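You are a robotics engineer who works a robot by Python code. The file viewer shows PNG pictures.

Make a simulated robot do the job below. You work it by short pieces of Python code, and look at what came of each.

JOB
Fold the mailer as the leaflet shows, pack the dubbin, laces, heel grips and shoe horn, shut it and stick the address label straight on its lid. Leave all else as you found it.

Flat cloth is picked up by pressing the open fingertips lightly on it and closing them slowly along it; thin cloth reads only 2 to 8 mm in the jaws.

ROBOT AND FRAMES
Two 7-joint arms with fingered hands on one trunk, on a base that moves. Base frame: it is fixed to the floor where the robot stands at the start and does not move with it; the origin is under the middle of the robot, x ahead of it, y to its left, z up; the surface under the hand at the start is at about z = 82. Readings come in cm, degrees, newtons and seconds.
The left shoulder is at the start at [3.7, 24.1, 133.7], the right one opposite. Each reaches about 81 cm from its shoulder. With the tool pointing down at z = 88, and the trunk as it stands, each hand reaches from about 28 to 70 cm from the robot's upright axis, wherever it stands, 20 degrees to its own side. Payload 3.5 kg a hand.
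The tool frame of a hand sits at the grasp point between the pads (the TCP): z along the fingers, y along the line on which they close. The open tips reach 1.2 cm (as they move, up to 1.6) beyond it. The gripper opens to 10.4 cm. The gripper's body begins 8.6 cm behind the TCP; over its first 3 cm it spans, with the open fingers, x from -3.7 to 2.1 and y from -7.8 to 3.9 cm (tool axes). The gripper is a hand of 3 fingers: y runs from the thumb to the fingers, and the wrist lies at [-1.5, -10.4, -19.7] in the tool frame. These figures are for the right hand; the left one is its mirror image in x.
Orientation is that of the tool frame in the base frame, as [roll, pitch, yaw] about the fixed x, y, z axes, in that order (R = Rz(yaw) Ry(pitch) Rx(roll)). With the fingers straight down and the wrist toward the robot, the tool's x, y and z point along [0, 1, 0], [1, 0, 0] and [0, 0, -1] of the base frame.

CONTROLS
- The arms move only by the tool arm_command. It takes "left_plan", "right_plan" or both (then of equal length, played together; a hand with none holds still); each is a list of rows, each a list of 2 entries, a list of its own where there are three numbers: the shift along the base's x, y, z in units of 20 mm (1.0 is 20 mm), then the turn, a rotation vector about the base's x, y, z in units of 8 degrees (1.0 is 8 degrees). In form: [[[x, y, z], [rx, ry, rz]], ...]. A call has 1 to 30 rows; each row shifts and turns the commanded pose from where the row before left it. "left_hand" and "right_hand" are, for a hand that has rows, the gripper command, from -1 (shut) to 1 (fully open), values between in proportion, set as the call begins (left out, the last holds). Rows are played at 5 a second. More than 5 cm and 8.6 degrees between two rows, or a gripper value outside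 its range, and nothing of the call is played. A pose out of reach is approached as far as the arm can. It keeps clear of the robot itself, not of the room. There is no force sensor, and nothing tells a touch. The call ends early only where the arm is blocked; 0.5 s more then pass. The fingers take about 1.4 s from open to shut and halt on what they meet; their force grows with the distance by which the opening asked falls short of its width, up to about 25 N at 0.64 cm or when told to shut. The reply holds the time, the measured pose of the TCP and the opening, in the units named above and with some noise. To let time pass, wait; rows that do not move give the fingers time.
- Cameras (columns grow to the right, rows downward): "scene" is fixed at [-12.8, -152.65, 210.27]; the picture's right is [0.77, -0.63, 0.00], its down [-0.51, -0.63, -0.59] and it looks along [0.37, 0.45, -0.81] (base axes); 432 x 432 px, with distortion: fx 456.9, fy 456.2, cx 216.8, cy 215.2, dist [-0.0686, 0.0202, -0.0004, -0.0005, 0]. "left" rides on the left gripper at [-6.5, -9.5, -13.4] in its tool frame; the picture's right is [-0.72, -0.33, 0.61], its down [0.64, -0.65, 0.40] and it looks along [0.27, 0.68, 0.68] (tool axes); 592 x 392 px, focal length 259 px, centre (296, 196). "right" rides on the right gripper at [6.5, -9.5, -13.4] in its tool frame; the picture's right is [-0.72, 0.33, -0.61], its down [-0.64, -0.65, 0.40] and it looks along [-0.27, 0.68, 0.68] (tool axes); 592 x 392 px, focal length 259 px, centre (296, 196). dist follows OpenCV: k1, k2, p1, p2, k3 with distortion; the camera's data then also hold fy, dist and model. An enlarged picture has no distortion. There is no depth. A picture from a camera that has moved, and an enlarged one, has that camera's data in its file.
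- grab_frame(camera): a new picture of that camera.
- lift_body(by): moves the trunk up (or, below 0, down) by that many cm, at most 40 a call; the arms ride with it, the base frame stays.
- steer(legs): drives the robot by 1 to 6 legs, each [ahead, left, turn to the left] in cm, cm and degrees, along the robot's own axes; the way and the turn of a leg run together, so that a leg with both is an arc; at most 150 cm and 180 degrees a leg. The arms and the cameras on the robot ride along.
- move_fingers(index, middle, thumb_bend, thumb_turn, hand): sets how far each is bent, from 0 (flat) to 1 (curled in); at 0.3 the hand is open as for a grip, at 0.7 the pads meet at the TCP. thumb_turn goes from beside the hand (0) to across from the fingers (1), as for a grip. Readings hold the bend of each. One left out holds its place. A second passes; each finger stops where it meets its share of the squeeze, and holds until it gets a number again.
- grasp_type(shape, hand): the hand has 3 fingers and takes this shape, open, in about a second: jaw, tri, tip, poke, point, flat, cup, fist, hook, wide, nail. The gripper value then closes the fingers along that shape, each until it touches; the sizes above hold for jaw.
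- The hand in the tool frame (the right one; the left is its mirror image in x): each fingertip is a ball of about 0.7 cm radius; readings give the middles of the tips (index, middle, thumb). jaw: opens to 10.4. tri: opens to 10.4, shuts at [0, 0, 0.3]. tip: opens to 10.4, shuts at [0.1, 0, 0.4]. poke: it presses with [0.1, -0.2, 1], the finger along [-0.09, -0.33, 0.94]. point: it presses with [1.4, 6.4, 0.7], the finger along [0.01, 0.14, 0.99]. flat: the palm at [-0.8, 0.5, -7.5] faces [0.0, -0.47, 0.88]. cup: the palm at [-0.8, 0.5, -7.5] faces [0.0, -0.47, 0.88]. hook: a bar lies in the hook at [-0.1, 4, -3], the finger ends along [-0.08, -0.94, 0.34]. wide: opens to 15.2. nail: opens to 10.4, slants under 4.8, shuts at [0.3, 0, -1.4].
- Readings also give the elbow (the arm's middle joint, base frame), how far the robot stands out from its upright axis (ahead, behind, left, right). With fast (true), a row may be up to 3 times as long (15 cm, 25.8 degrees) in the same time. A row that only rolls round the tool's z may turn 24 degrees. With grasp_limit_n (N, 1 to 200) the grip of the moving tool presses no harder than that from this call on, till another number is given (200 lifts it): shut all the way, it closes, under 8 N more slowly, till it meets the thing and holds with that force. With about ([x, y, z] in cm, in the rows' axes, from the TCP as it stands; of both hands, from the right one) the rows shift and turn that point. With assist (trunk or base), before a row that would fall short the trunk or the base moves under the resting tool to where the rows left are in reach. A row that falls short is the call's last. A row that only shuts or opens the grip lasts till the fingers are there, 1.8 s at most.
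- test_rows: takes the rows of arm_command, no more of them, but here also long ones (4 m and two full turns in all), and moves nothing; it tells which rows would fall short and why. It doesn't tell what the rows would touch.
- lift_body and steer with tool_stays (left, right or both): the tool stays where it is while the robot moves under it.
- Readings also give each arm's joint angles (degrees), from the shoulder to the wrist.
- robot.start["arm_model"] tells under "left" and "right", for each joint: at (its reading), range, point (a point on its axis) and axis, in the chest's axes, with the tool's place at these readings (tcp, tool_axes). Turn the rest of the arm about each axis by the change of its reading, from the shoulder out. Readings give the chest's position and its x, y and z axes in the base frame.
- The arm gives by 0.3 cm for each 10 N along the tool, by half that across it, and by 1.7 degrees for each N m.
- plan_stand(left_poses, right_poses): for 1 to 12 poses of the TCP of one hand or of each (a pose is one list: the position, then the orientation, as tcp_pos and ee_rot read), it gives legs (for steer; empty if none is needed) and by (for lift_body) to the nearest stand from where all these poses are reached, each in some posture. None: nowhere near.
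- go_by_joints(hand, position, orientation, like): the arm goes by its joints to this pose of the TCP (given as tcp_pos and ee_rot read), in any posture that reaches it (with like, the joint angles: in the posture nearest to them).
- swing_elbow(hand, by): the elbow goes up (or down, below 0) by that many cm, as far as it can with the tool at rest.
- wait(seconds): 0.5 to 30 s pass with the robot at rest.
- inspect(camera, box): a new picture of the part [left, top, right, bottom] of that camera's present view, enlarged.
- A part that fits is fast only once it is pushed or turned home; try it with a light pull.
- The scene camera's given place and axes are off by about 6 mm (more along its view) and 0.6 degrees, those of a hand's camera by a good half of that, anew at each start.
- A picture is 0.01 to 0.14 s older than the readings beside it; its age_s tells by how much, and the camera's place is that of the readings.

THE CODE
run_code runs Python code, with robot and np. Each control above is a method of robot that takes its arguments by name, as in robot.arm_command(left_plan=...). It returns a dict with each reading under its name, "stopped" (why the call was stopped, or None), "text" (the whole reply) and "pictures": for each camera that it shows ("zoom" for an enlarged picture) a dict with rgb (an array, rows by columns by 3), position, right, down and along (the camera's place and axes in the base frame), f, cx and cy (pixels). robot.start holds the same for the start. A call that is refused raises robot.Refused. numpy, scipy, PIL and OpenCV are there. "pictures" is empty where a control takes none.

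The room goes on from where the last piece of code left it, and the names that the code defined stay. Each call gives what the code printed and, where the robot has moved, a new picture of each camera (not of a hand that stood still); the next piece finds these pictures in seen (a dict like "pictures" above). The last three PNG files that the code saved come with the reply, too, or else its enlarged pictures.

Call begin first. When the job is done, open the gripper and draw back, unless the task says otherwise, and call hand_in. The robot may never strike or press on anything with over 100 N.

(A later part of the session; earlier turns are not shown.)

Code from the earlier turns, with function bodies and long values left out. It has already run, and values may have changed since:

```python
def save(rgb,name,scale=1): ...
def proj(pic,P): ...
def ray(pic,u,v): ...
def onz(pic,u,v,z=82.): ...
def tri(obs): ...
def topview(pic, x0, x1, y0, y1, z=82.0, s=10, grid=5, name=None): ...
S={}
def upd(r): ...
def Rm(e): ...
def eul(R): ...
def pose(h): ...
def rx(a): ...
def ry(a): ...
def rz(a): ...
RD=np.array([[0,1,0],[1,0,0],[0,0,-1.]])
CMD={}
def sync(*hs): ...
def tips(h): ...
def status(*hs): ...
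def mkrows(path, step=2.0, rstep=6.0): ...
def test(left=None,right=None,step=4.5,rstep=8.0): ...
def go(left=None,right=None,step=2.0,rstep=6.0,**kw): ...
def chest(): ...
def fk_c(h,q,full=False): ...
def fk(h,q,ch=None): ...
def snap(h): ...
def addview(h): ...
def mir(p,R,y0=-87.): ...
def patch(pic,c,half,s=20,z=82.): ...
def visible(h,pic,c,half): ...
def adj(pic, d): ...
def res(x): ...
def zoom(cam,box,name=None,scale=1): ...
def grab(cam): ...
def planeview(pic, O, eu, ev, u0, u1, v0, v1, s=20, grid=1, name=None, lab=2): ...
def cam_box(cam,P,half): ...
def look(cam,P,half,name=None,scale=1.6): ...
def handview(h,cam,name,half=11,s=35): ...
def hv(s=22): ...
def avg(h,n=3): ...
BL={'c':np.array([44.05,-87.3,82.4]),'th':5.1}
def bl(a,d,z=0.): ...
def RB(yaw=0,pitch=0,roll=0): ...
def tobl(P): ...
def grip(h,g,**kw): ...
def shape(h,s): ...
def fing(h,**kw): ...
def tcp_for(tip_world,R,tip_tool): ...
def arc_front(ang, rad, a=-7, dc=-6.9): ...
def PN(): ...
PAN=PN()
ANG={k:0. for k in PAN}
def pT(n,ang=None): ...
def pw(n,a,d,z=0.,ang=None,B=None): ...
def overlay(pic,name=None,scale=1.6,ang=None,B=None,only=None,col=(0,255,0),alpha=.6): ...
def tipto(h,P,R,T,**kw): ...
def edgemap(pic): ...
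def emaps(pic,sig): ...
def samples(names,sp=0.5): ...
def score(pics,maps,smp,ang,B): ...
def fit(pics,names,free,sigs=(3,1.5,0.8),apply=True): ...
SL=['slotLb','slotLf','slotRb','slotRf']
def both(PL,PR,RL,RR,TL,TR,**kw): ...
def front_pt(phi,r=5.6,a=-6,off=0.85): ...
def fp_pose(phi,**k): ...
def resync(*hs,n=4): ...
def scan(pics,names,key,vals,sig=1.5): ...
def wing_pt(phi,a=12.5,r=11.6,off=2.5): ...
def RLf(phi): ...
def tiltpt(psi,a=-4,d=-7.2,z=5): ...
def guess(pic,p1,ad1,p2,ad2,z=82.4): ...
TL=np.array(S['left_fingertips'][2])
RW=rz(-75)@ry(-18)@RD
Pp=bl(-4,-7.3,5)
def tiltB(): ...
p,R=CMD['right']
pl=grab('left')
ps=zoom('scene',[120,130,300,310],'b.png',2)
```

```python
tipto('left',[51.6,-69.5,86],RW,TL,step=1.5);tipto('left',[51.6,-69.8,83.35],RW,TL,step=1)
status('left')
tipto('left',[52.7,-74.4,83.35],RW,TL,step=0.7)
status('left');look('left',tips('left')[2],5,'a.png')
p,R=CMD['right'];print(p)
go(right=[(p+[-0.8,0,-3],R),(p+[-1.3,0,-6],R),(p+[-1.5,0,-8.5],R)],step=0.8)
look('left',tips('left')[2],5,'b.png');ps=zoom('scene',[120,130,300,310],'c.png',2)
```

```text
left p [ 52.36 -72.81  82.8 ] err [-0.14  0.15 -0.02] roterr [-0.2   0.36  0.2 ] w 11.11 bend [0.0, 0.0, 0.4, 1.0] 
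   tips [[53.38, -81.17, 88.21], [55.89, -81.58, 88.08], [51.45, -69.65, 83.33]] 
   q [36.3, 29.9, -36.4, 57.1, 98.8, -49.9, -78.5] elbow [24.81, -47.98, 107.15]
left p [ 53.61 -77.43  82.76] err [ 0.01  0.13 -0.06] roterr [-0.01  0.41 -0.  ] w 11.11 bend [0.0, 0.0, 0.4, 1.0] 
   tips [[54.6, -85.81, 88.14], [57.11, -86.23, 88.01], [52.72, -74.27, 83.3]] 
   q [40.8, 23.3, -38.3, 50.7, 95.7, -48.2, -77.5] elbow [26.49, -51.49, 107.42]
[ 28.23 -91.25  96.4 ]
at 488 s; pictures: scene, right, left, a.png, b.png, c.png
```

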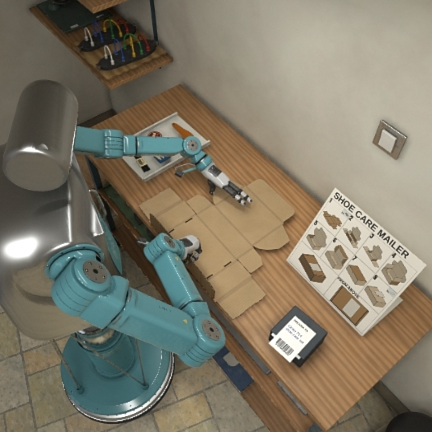

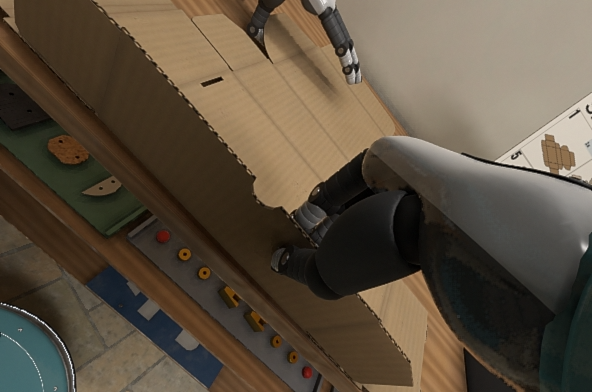

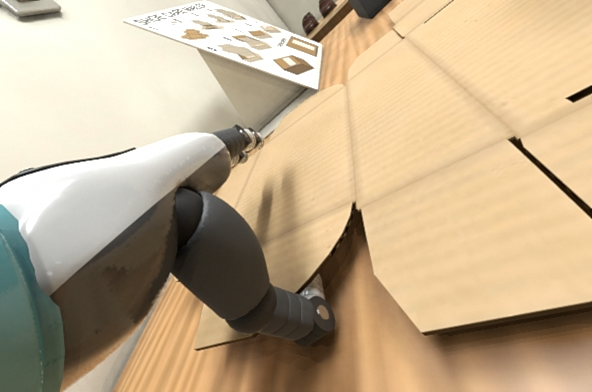

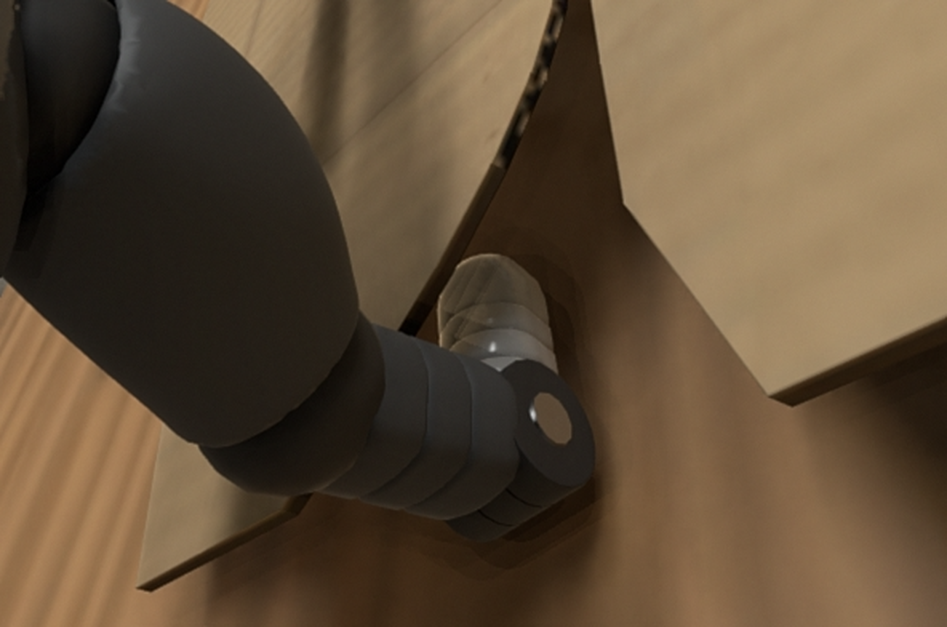

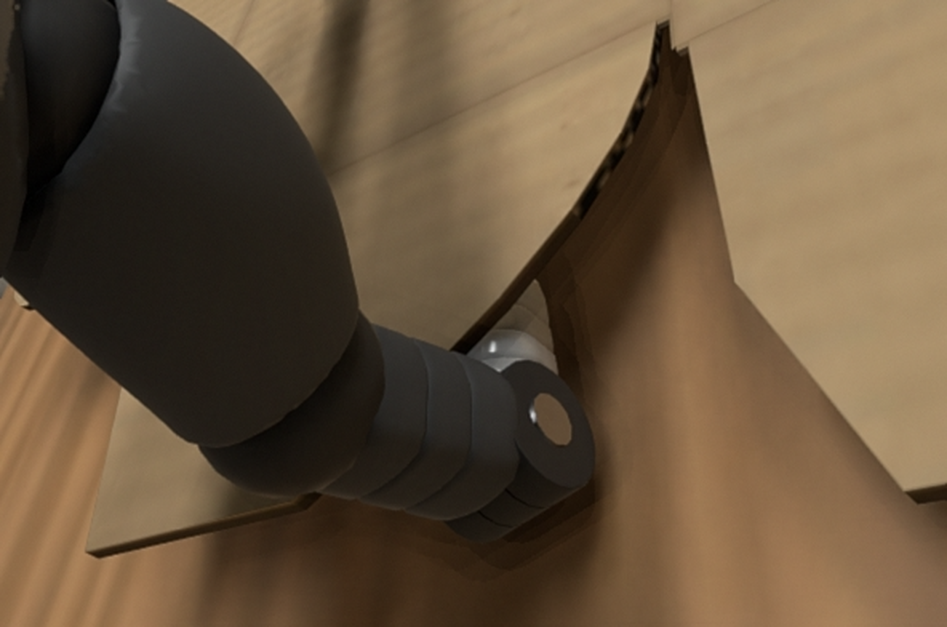

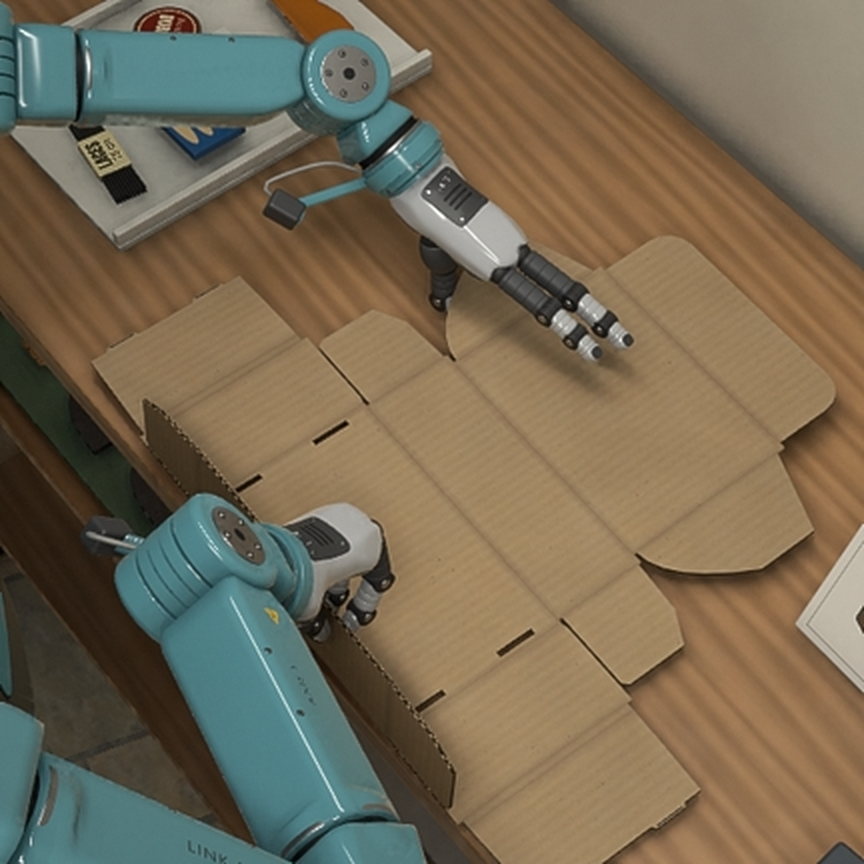

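```python
grip('right',-0.3,grasp_limit_n=200)
p,R=CMD['right']
go(right=(p+[0,0,5],R),step=1.5);go(right=(p+[4,-2,10],rz(30)@RD))
shape('right','jaw')
upd(robot.wait(seconds=.5))
ps=zoom('scene',[120,130,300,310]);pr=grab('right');pl=grab('left')
BL['c']=np.array([33.9,-87.3,82.9]);BL['th']=2.
fit([pr,ps,pl],SL+['floor','soL','soR','siL','siR'],['x','y','th'])
overlay(ps,'a.png',2);overlay(pl,'b.png',2)
BL['c'][2]=82.4
print(test(right=[(bl(-4,1.5,12),RB(90)),(bl(-4,1.5,0.5),RB(90))]))
```

```text
fit [ 33.83 -87.23  82.9 ] -2.44 {}
every row is in reach
right fingertips at the last pose, as now bent (base frame): [[34.8, -85.5, 82.6], [36.5, -85.5, 82.5], [34.9, -97.2, 82.7]]
at 493 s; pictures: scene, right, a.png, b.png
```

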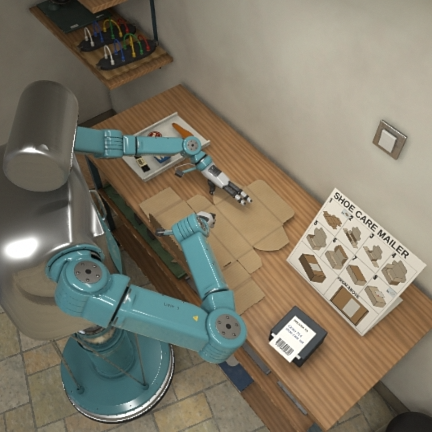

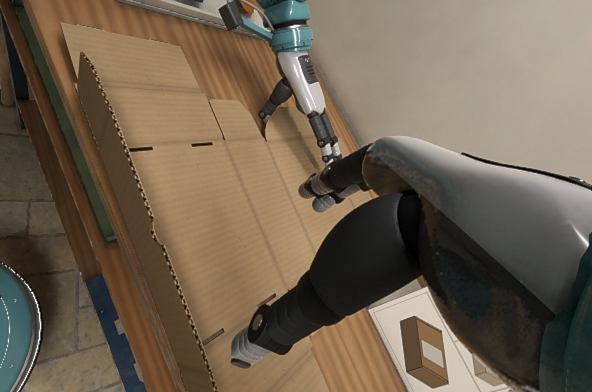

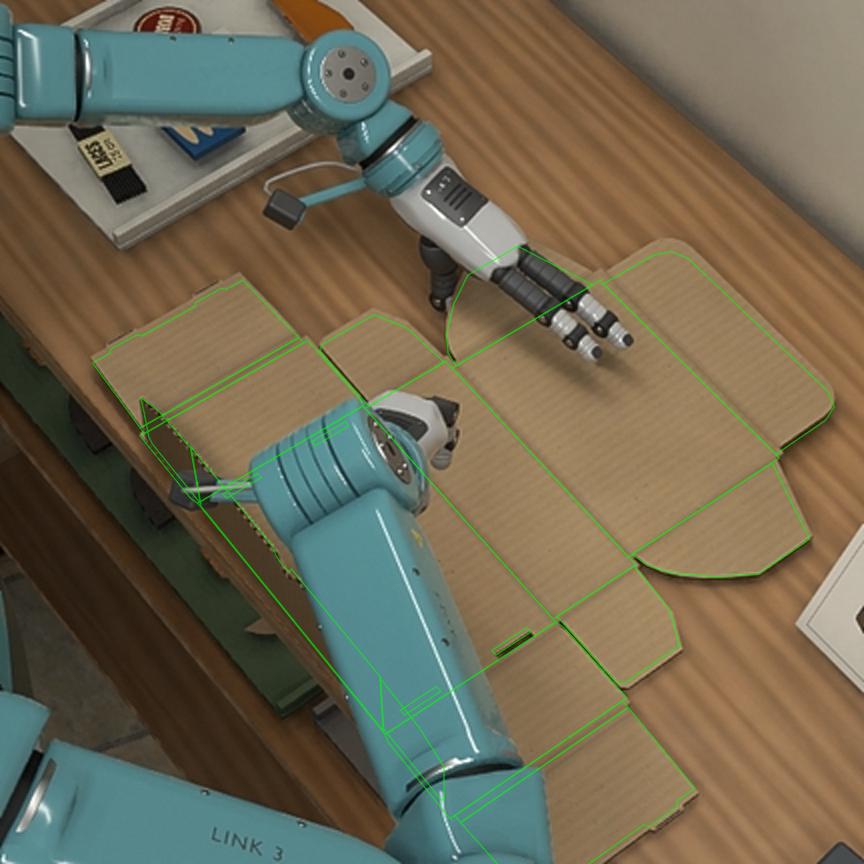

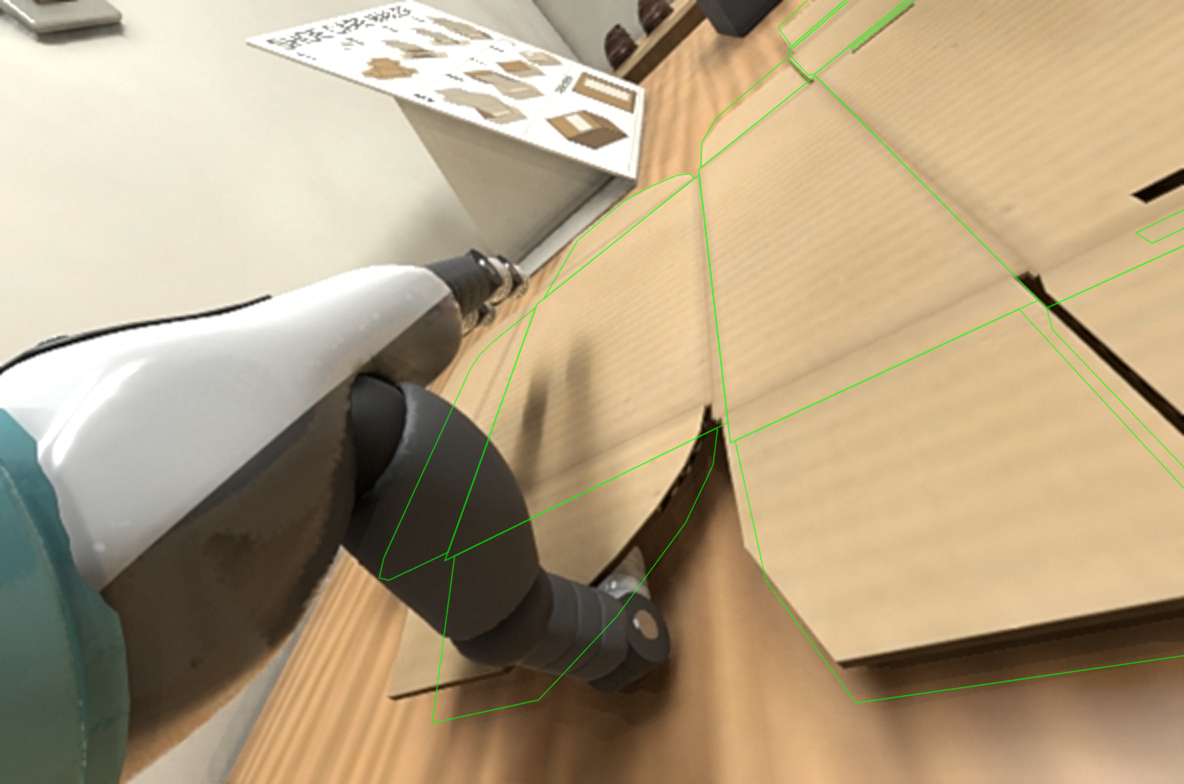

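```python
go(right=(bl(-4,1.5,12),RB(90)));go(right=(bl(-4,1.5,2.5),RB(90)));go(right=(bl(-4,1.5,0.4),RB(90)),step=0.5)
status();upd(robot.wait(seconds=.5))
ps=zoom('scene',[120,130,300,310]);pr=grab('right');pl=grab('left')
ANG['back']=9
fit([pr,ps,pl],list(PAN),['x','y','th','back'])
overlay(ps,'a.png',2);overlay(pl,'b.png',2)
print(tobl(tips('left')))
def back_pt(phi,a,r,off=0.85):
    c,s=np.cos(np.radians(phi)),np.sin(np.radians(phi))
    return bl(a,7.1+r*c+off*s,-0.07+r*s-off*c)
def bp_pose(phi):
    roll=np.interp(phi,[10,25,80],[0,8,60]);yaw=np.interp(phi,[10,60],[-73,-86])
    R=rz(BL['th'])@ry(-roll)@rz(yaw)@ry(-18)@RD
    return tcp_for(back_pt(phi,np.interp(phi,[10,25],[13.8,14.1]),np.interp(phi,[10,25],[11.4,12.5])),R,TL),R
print(test(left=[bp_pose(p) for p in range(10,81,10)]))
```

```text
left p [ 53.46 -77.47  82.65] err [-0.14  0.09 -0.17] roterr [-0.2   0.36  0.1 ] w 11.19 bend [0.0, 0.0, 0.4, 1.0] 
   tips [[54.46, -85.83, 88.06], [56.98, -86.25, 87.93], [52.49, -74.24, 83.02]] 
   q [40.8, 23.2, -38.2, 50.6, 95.8, -48.3, -77.7] elbow [26.39, -51.54, 107.57]
right p [ 35.2  -91.2   83.25] err [0.04 0.09 0.45] roterr [ 1.09 -0.35  0.15] w 10.33 bend [0.3, 0.31, 0.3, 0.97] 
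   tips [[34.83, -85.38, 83.09], [36.42, -85.46, 83.01], [34.99, -97.03, 82.95]] 
   q [61.5, 20.8, -89.6, 72.6, 99.5, -48.5, -65.3] elbow [14.8, -117.23, 112.84]
fit [ 33.86 -87.43  82.4 ] -2.12 {'back': np.float64(8.2)}
[[ 2.34 20.52  5.67]
 [ 2.02 23.05  5.56]
 [13.86 18.14  0.64]]
every row is in reach
left fingertips at the last pose, as now bent (base frame): [[39.7, -85.2, 96.7], [41.0, -86.2, 98.6], [44.6, -73.7, 94.4]]
at 499 s; pictures: scene, right, a.png, b.png
```

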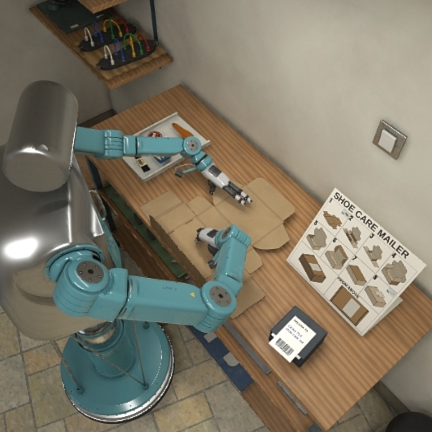

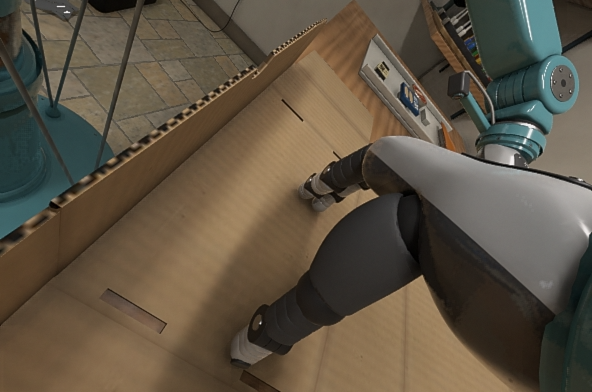

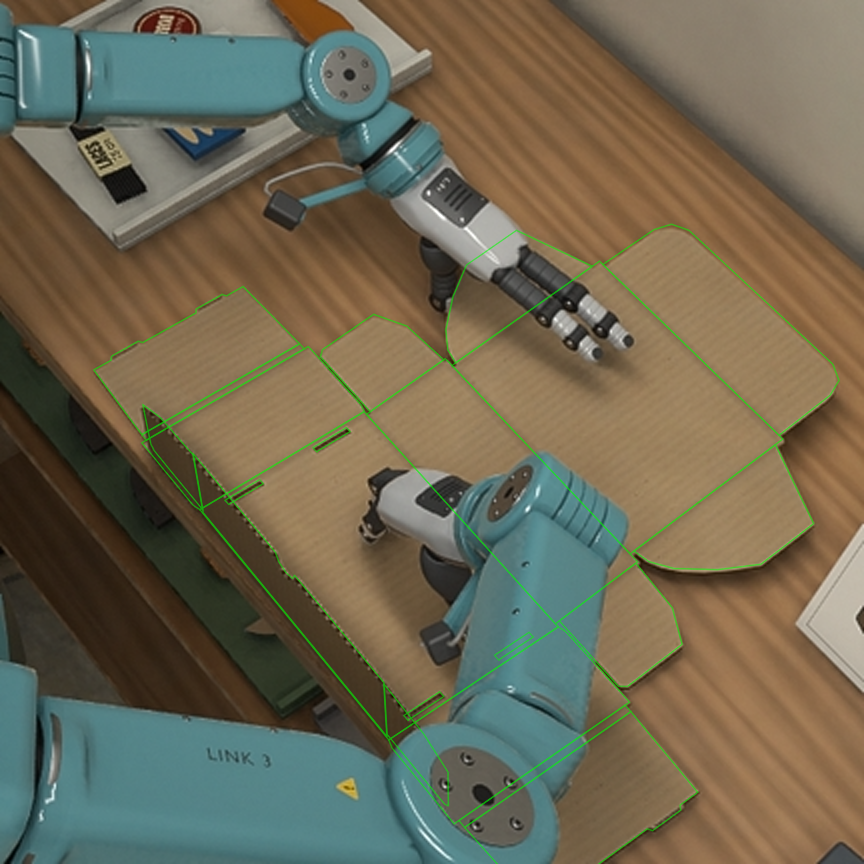

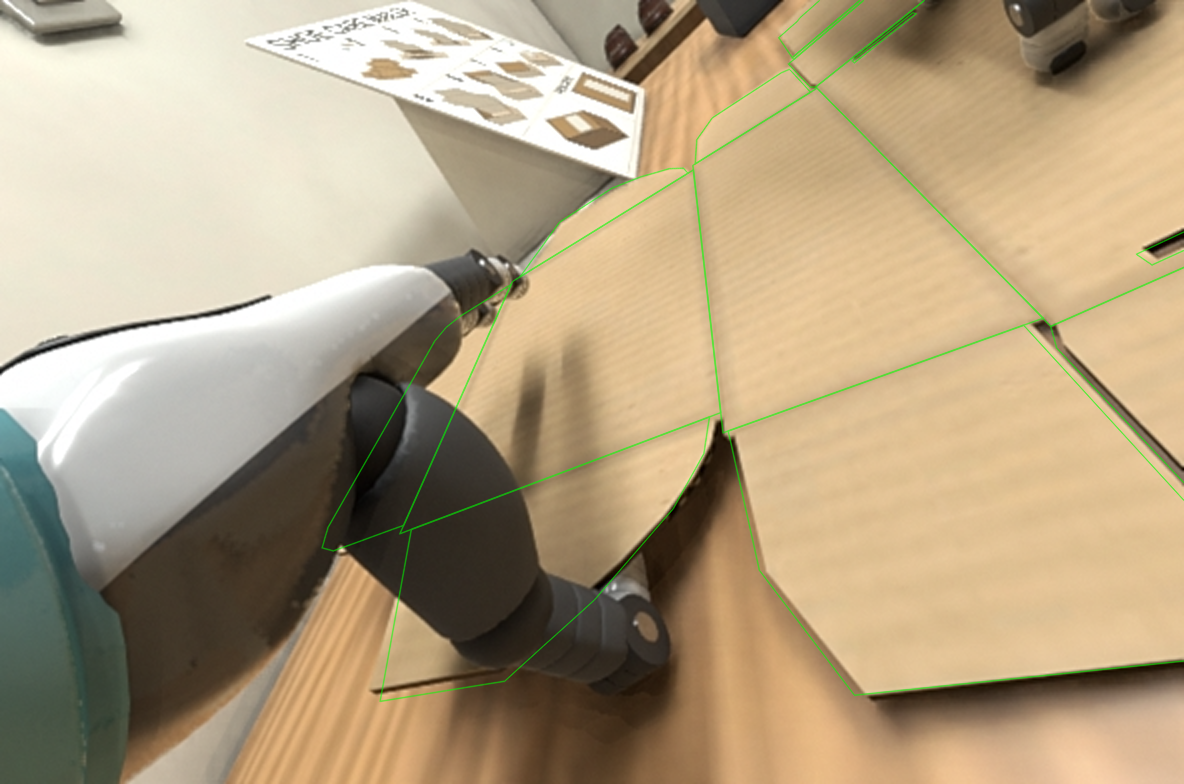

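```python
go(left=[bp_pose(p) for p in (10,13,16,20,25,30,35)],step=0.8,rstep=3)
status();upd(robot.wait(seconds=.5))
ps=zoom('scene',[120,120,300,300]);pr=grab('right');pl=grab('left')
ANG['back']=33
fit([pr,ps,pl],list(PAN),['x','y','th','back','lid','wL'])
overlay(ps,'a.png',2);overlay(pl,'b.png',2);
```

```text
left p [ 52.68 -77.31  88.47] err [-0.17 -0.06 -0.02] roterr [-0.11 -0.06 -0.01] w 11.27 bend [0.0, 0.0, 0.39, 1.0] 
   tips [[51.03, -85.68, 93.71], [53.39, -86.38, 94.35], [51.94, -74.09, 88.61]] 
   q [34.4, 33.5, -39.4, 75.7, 91.7, -40.3, -78.7] elbow [23.93, -46.26, 107.3]
right p [ 35.32 -90.91  83.39] err [0.16 0.38 0.59] roterr [ 1.28 -0.46 -0.05] w 9.54 bend [0.3, 0.29, 0.38, 0.97] 
   tips [[34.97, -85.08, 83.25], [36.66, -84.98, 83.09], [35.09, -96.65, 83.21]] 
   q [61.4, 20.5, -89.5, 72.3, 99.6, -48.3, -65.4] elbow [15.16, -117.19, 112.91]
fit [ 33.97 -87.35  82.4 ] -2.77 {'back': np.float64(30.1), 'lid': np.float64(-1.7), 'wL': np.float64(0.7)}
at 502 s; pictures: scene, left, a.png, b.png
```

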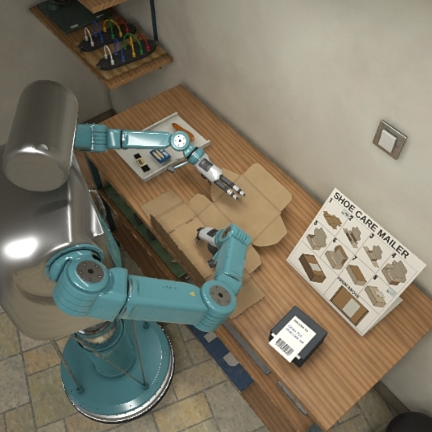

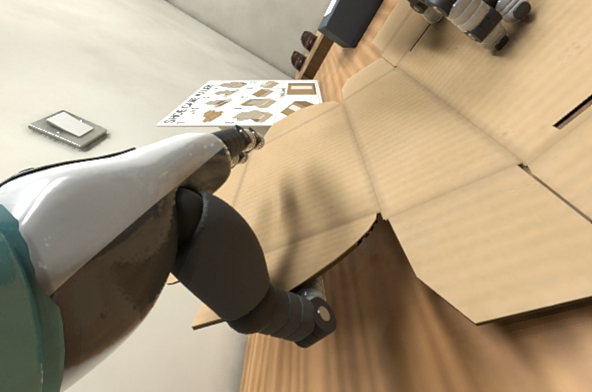

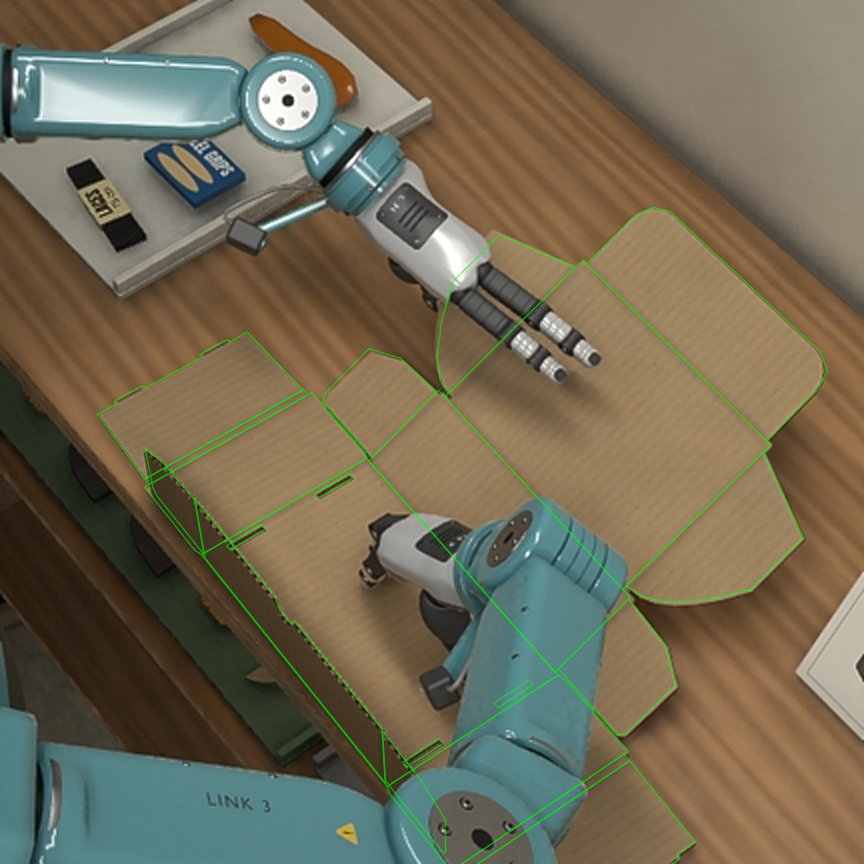

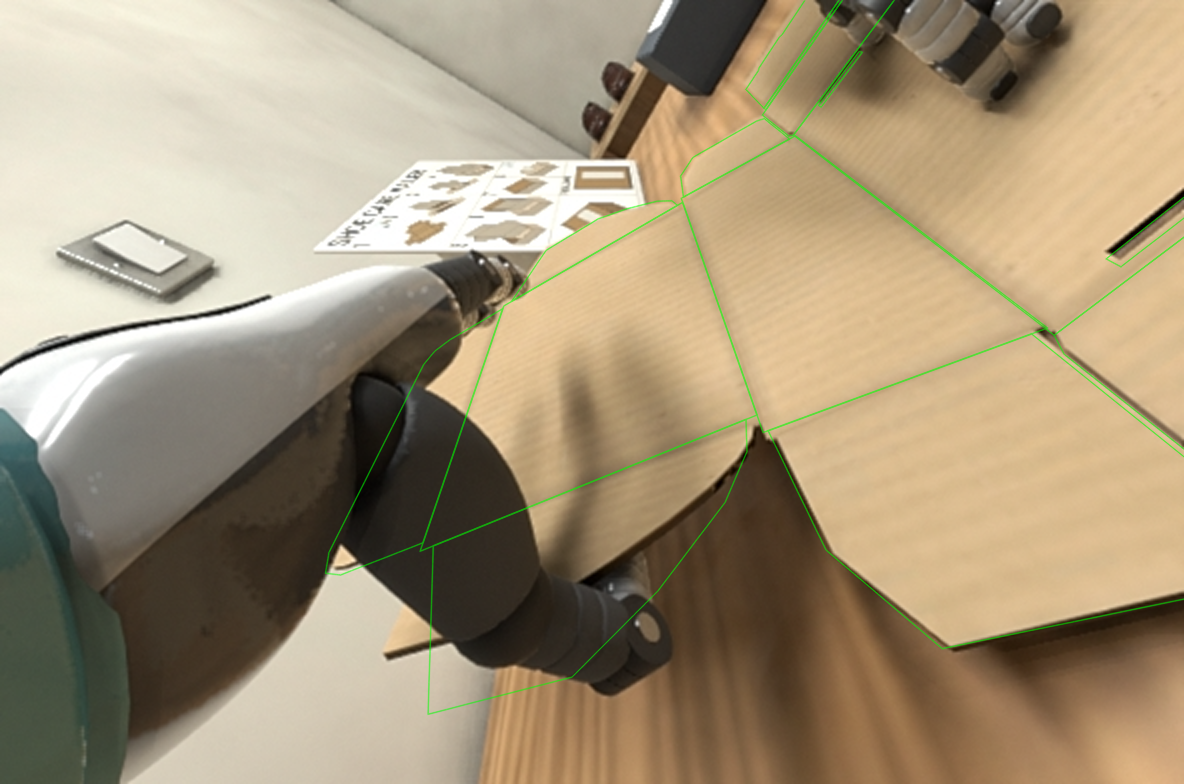

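```python
def bp_pose(phi,a=None,r=None):
    roll=np.interp(phi,[10,25,80],[0,8,62]);yaw=np.interp(phi,[10,60],[-73,-86])
    R=rz(BL['th'])@ry(-roll)@rz(yaw)@ry(-18)@RD
    return tcp_for(back_pt(phi,a or 12.7,r or 10.1),R,TL),R
go(left=[bp_pose(33,13.7,11.5),bp_pose(33,13.2,10.7),bp_pose(34)],step=0.5,rstep=3)
look('left',tips('left')[2],6,'c.png')
go(left=[bp_pose(p) for p in range(38,79,5)],step=0.8,rstep=4)
status();upd(robot.wait(seconds=.5))
ps=zoom('scene',[120,110,300,290]);pr=grab('right');pl=grab('left')
ANG['back']=75;ANG['lid']=0;ANG['wL']=10
fit([pr,ps,pl],list(PAN),['x','y','th','back','lid','wL'])
overlay(ps,'a.png',2);overlay(pl,'b.png',2);
```

```text
left p [ 45.05 -78.39  92.07] err [0.01 0.06 0.06] roterr [-0.28  0.27 -0.23] w 11.31 bend [0.0, 0.0, 0.39, 1.0] 
   tips [[39.63, -86.52, 94.25], [40.88, -87.47, 96.26], [44.72, -75.01, 91.97]] 
   q [13.2, 42.6, -42.4, 105.3, 68.7, -7.5, -94.6] elbow [16.16, -39.91, 105.94]
right p [ 35.29 -91.31  83.32] err [ 0.13 -0.02  0.52] roterr [ 1.19 -0.15  0.15] w 9.9 bend [0.3, 0.3, 0.33, 0.98] 
   tips [[34.92, -85.49, 83.17], [36.59, -85.42, 83.07], [35.06, -97.32, 82.96]] 
   q [61.4, 20.6, -89.5, 72.3, 99.7, -48.6, -65.8] elbow [14.8, -117.4, 113.0]
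fit [ 33.83 -87.5   82.4 ] -2.64 {'back': np.float64(68.0), 'lid': np.float64(1.7), 'wL': np.float64(16.8)}
at 510 s; pictures: scene, left, c.png, a.png, b.png
```

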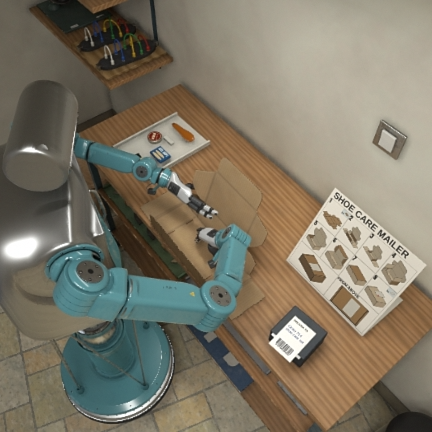

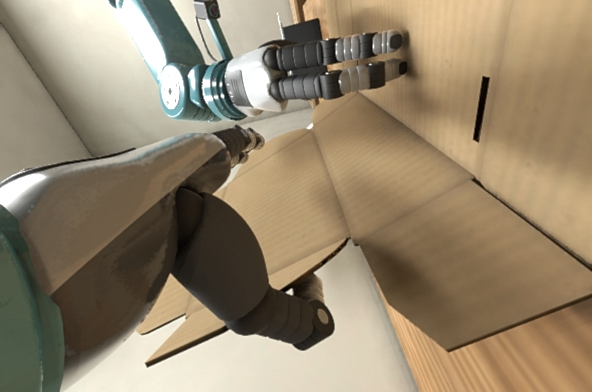

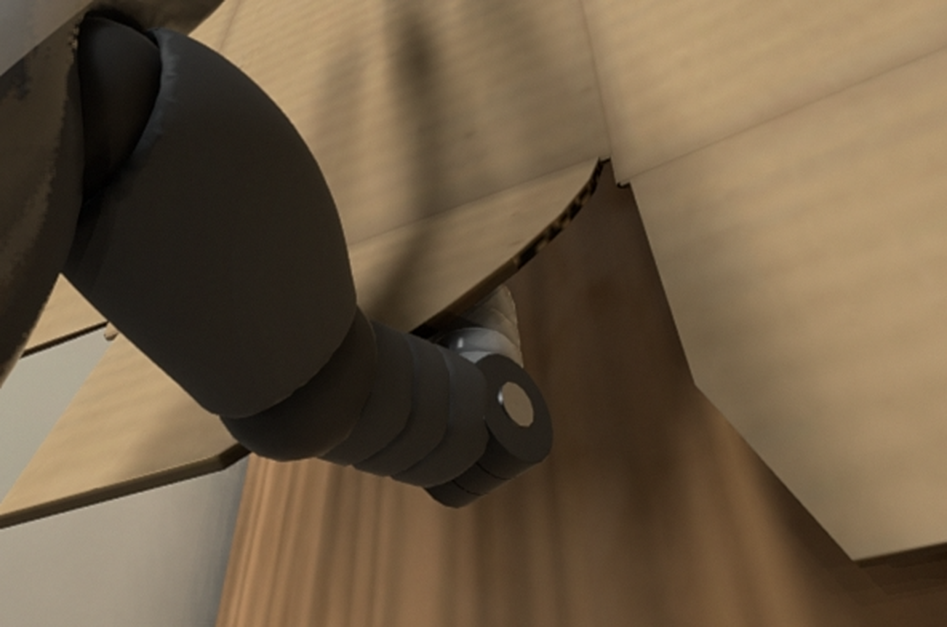

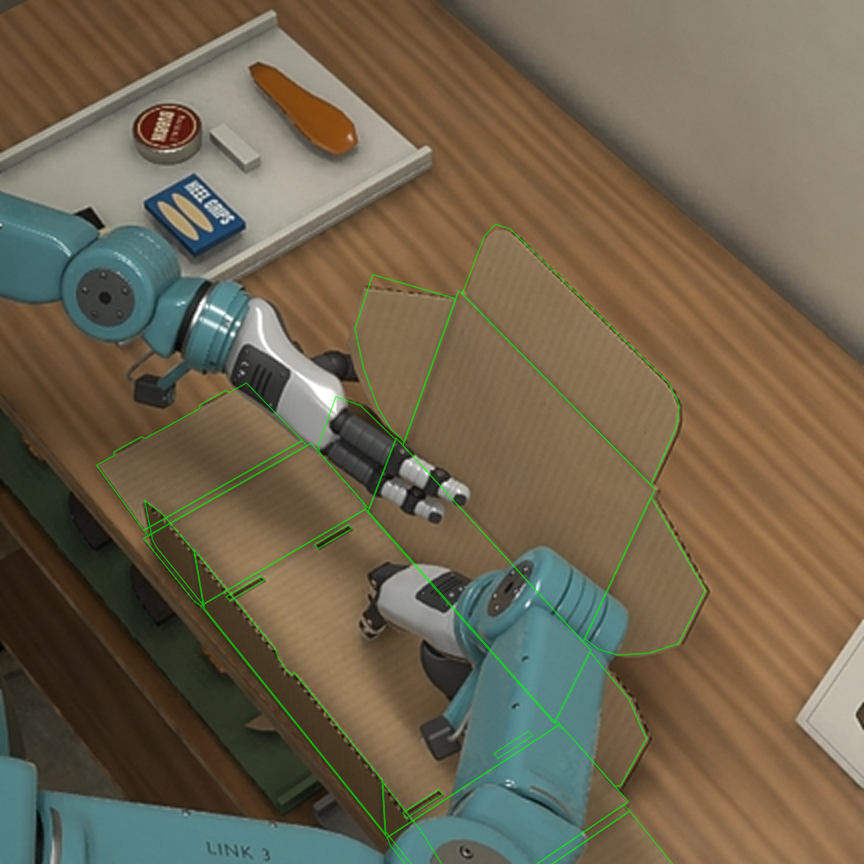

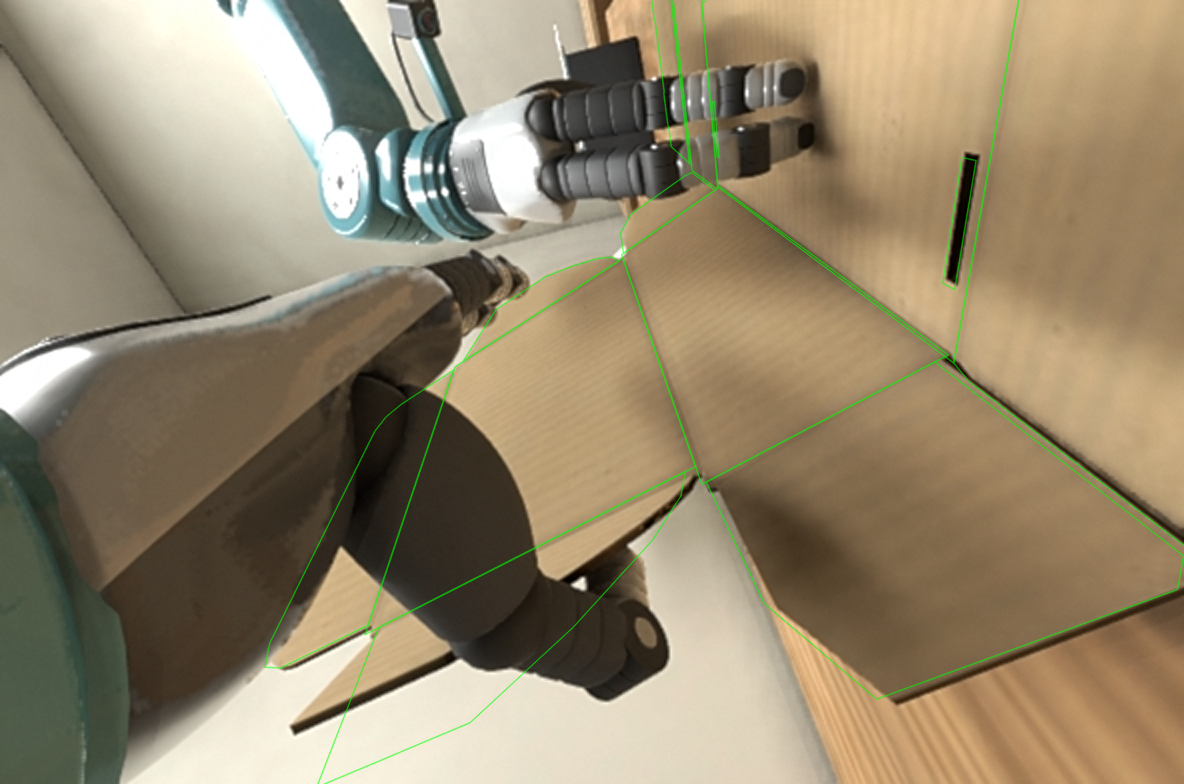

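```python
go(left=[bp_pose(p) for p in range(73,29,-5)],step=1,rstep=5)
p,R=CMD['left'];go(left=(p+[0,8,0],R));go(left=(bl(32,8,16),RB(-75)))
upd(robot.wait(seconds=.5))
ps=zoom('scene',[120,110,300,290]);pr=grab('right');pl=grab('left')
ANG['wL']=10;ANG['lid']=0
ANG['back']=scan([pl,ps],['back','beL','beR','lid','tuck','wR'],'back',np.arange(15,60,1.))
ANG['wL']=scan([pl,ps],['wL'],'wL',np.arange(0,40,1.))
fit([pr,ps,pl],list(PAN),['x','y','th','back','lid','wL'])
overlay(ps,'a.png',2);overlay(pl,'b.png',2);
```

```text
back [(29.0, np.float64(605.7)), (28.0, np.float64(602.6)), (30.0, np.float64(600.6)), (27.0, np.float64(593.5))]
wL [(16.0, np.float64(92.3)), (17.0, np.float64(92.3)), (15.0, np.float64(92.2)), (18.0, np.float64(92.0))]
fit [ 33.86 -87.61  82.4 ] -2.52 {'back': np.float64(29.3), 'lid': np.float64(-1.0), 'wL': np.float64(19.0)}
at 517 s; pictures: scene, right, left, a.png, b.png
```

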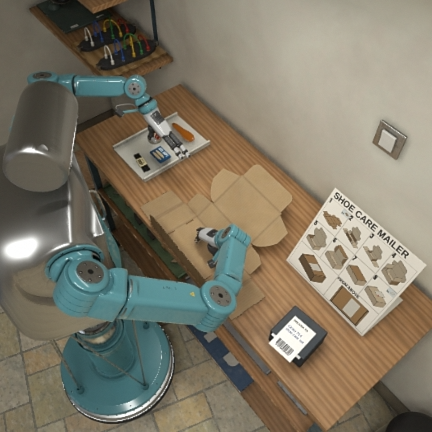

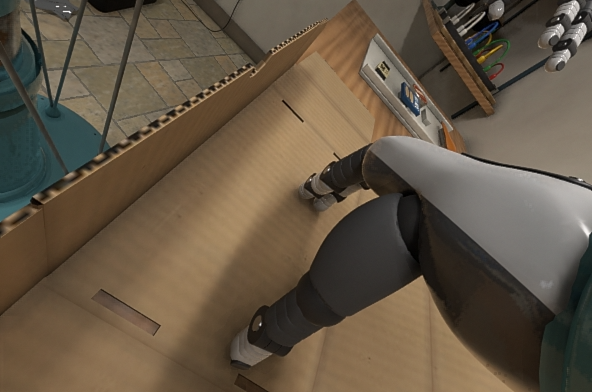

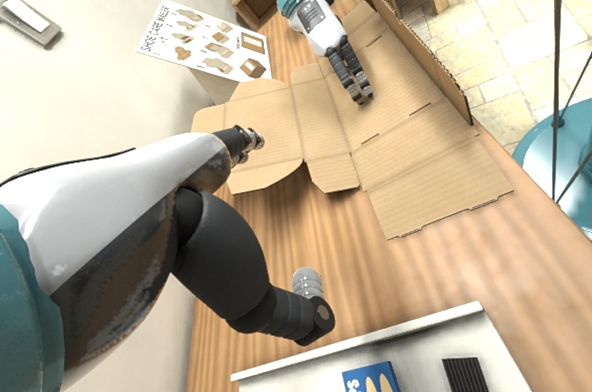

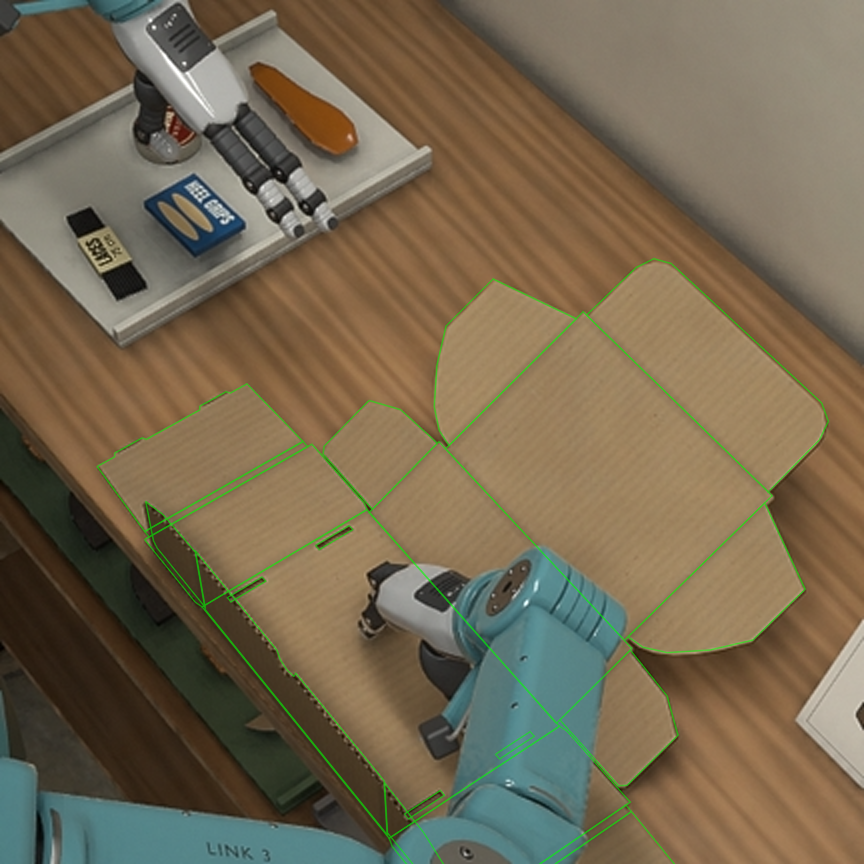

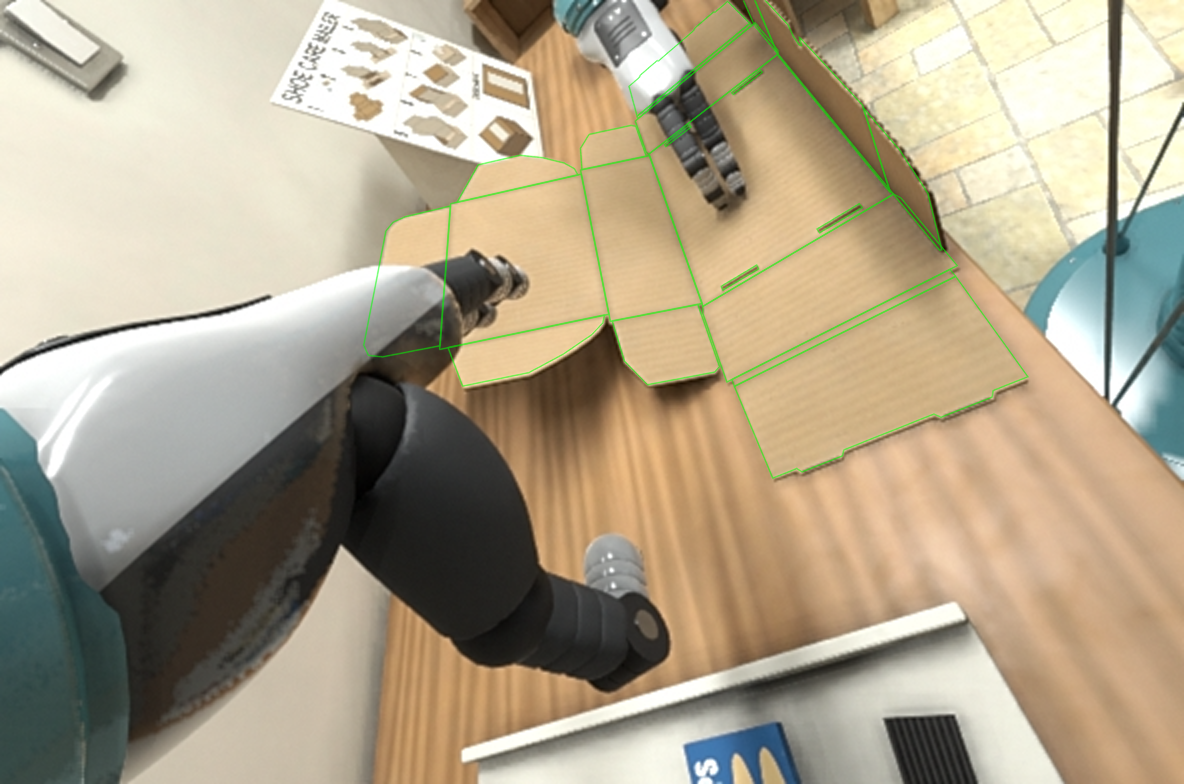

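```python
def bp_pose(phi,a=11.4,r=8.8,off=0.85):
    roll=np.interp(phi,[25,60,92],[18,52,68]);yaw=np.interp(phi,[25,60],[-82,-88])
    R=rz(BL['th'])@ry(-roll)@rz(yaw)@ry(-22)@RD
    return tcp_for(back_pt(phi,a,r,off),R,TL),R
path=[bp_pose(28,24,8.8,-3),bp_pose(28,21,8.8,1.3),bp_pose(28,11.4,8.8,1.3)]
print(test(left=path+[bp_pose(p) for p in (45,60,75,92)]))
go(left=path[:2]);go(left=bp_pose(28,14,8.8,1.3),step=1.2)
look('left',tips('left')[2],6,'a.png')
go(left=path[2],step=0.7);status('left');look('left',tips('left')[2],6,'b.png');
```

```text
every row is in reach
left fingertips at the last pose, as now bent (base frame): [[36.0, -87.7, 92.7], [36.9, -88.8, 94.8], [42.0, -76.7, 91.2]]
left p [ 50.28 -80.25  85.3 ] err [ 0.04 -0.05  0.1 ] roterr [-0.04 -0.08  0.2 ] w 11.18 bend [0.0, 0.0, 0.4, 1.0] 
   tips [[47.63, -88.19, 90.79], [49.89, -89.03, 91.63], [49.92, -76.96, 85.33]] 
   q [29.9, 28.4, -37.9, 72.6, 96.9, -38.5, -93.9] elbow [22.31, -47.88, 105.19]
at 523 s; pictures: scene, right, left, a.png, b.png
```

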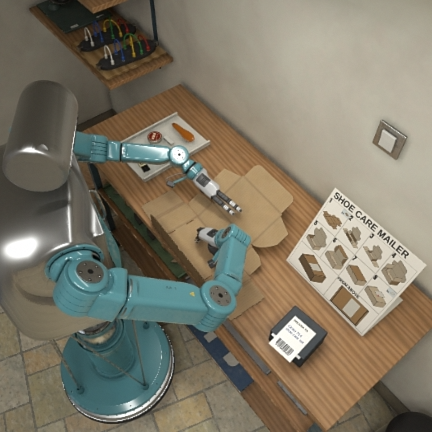

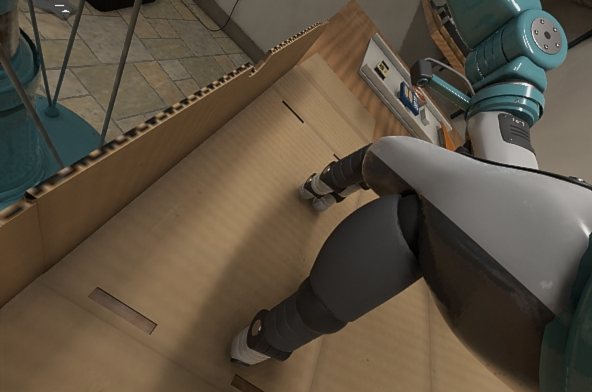

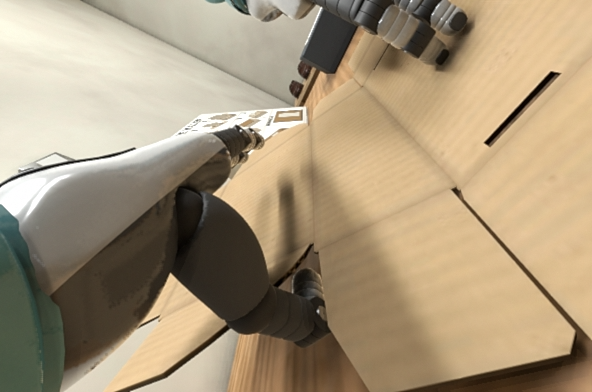

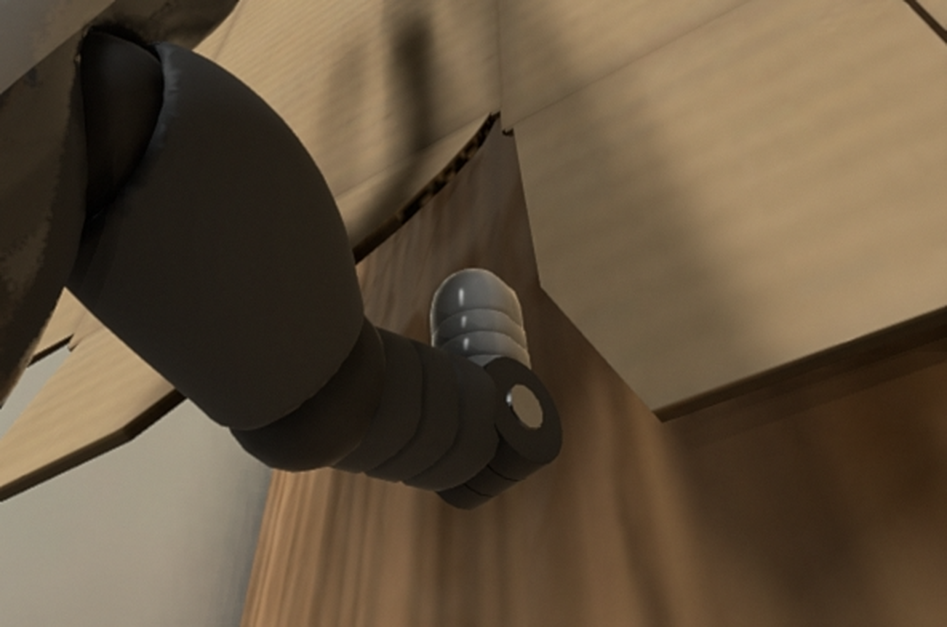

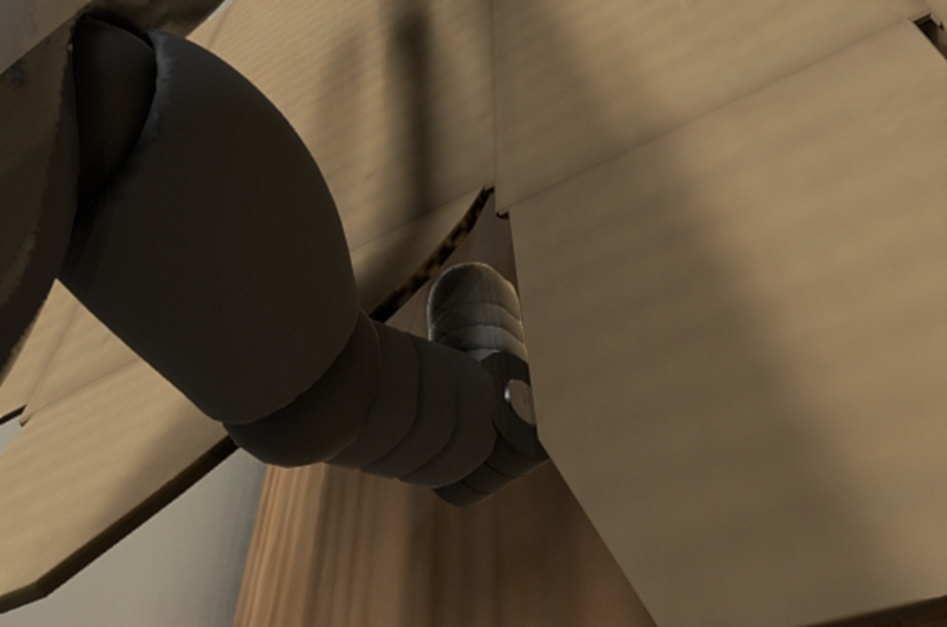

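```python
def bp_pose(phi,a=11.2,r=8.8,off=0.85):
    roll=np.interp(phi,[25,60,92],[18,42,48]);yaw=np.interp(phi,[25,60],[-82,-88]);pit=np.interp(phi,[35,70],[-22,-31])
    R=rz(BL['th'])@ry(-roll)@rz(yaw)@ry(pit)@RD
    return tcp_for(back_pt(phi,a,r,off),R,TL),R
go(left=[bp_pose(p) for p in range(30,71,5)],step=0.8,rstep=4)
look('left',tips('left')[2],6,'c.png')
go(left=[bp_pose(p) for p in (75,80,85,90,94)],step=0.8,rstep=4)
status();upd(robot.wait(seconds=.5))
ps=zoom('scene',[120,110,300,290]);pr=grab('right');pl=grab('left')
ANG['back']=scan([pl,ps],['back','beL','beR','lid','tuck','wR'],'back',np.arange(70,100,1.))
ANG['wL']=scan([pl,ps],['wL'],'wL',np.arange(10,70,1.))
overlay(ps,'a.png',2);overlay(pl,'b.png',2);
```

```text
left p [ 41.64 -79.97  91.5 ] err [0.16 0.08 0.06] roterr [-0.71 -0.35  0.43] w 11.49 bend [0.0, 0.0, 0.38, 1.0] 
   tips [[35.4, -86.66, 95.56], [36.83, -87.66, 97.42], [42.17, -76.59, 91.16]] 
   q [7.4, 34.7, -28.2, 101.3, 102.8, -30.8, -124.9] elbow [13.62, -42.34, 103.59]
right p [ 35.27 -91.06  83.63] err [0.11 0.23 0.83] roterr [ 1.58 -0.46  0.35] w 9.7 bend [0.3, 0.3, 0.35, 0.97] 
   tips [[34.88, -85.24, 83.52], [36.48, -85.19, 83.49], [35.04, -96.94, 83.37]] 
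   q [61.4, 21.0, -89.2, 72.8, 100.1, -48.7, -66.1] elbow [15.08, -117.11, 113.41]
back [(94.0, np.float64(556.5)), (93.0, np.float64(552.6)), (81.0, np.float64(551.5)), (95.0, np.float64(549.4))]
wL [(13.0, np.float64(71.1)), (12.0, np.float64(70.5)), (11.0, np.float64(70.4)), (10.0, np.float64(70.1))]
at 532 s; pictures: scene, right, left, c.png, a.png, b.png
```

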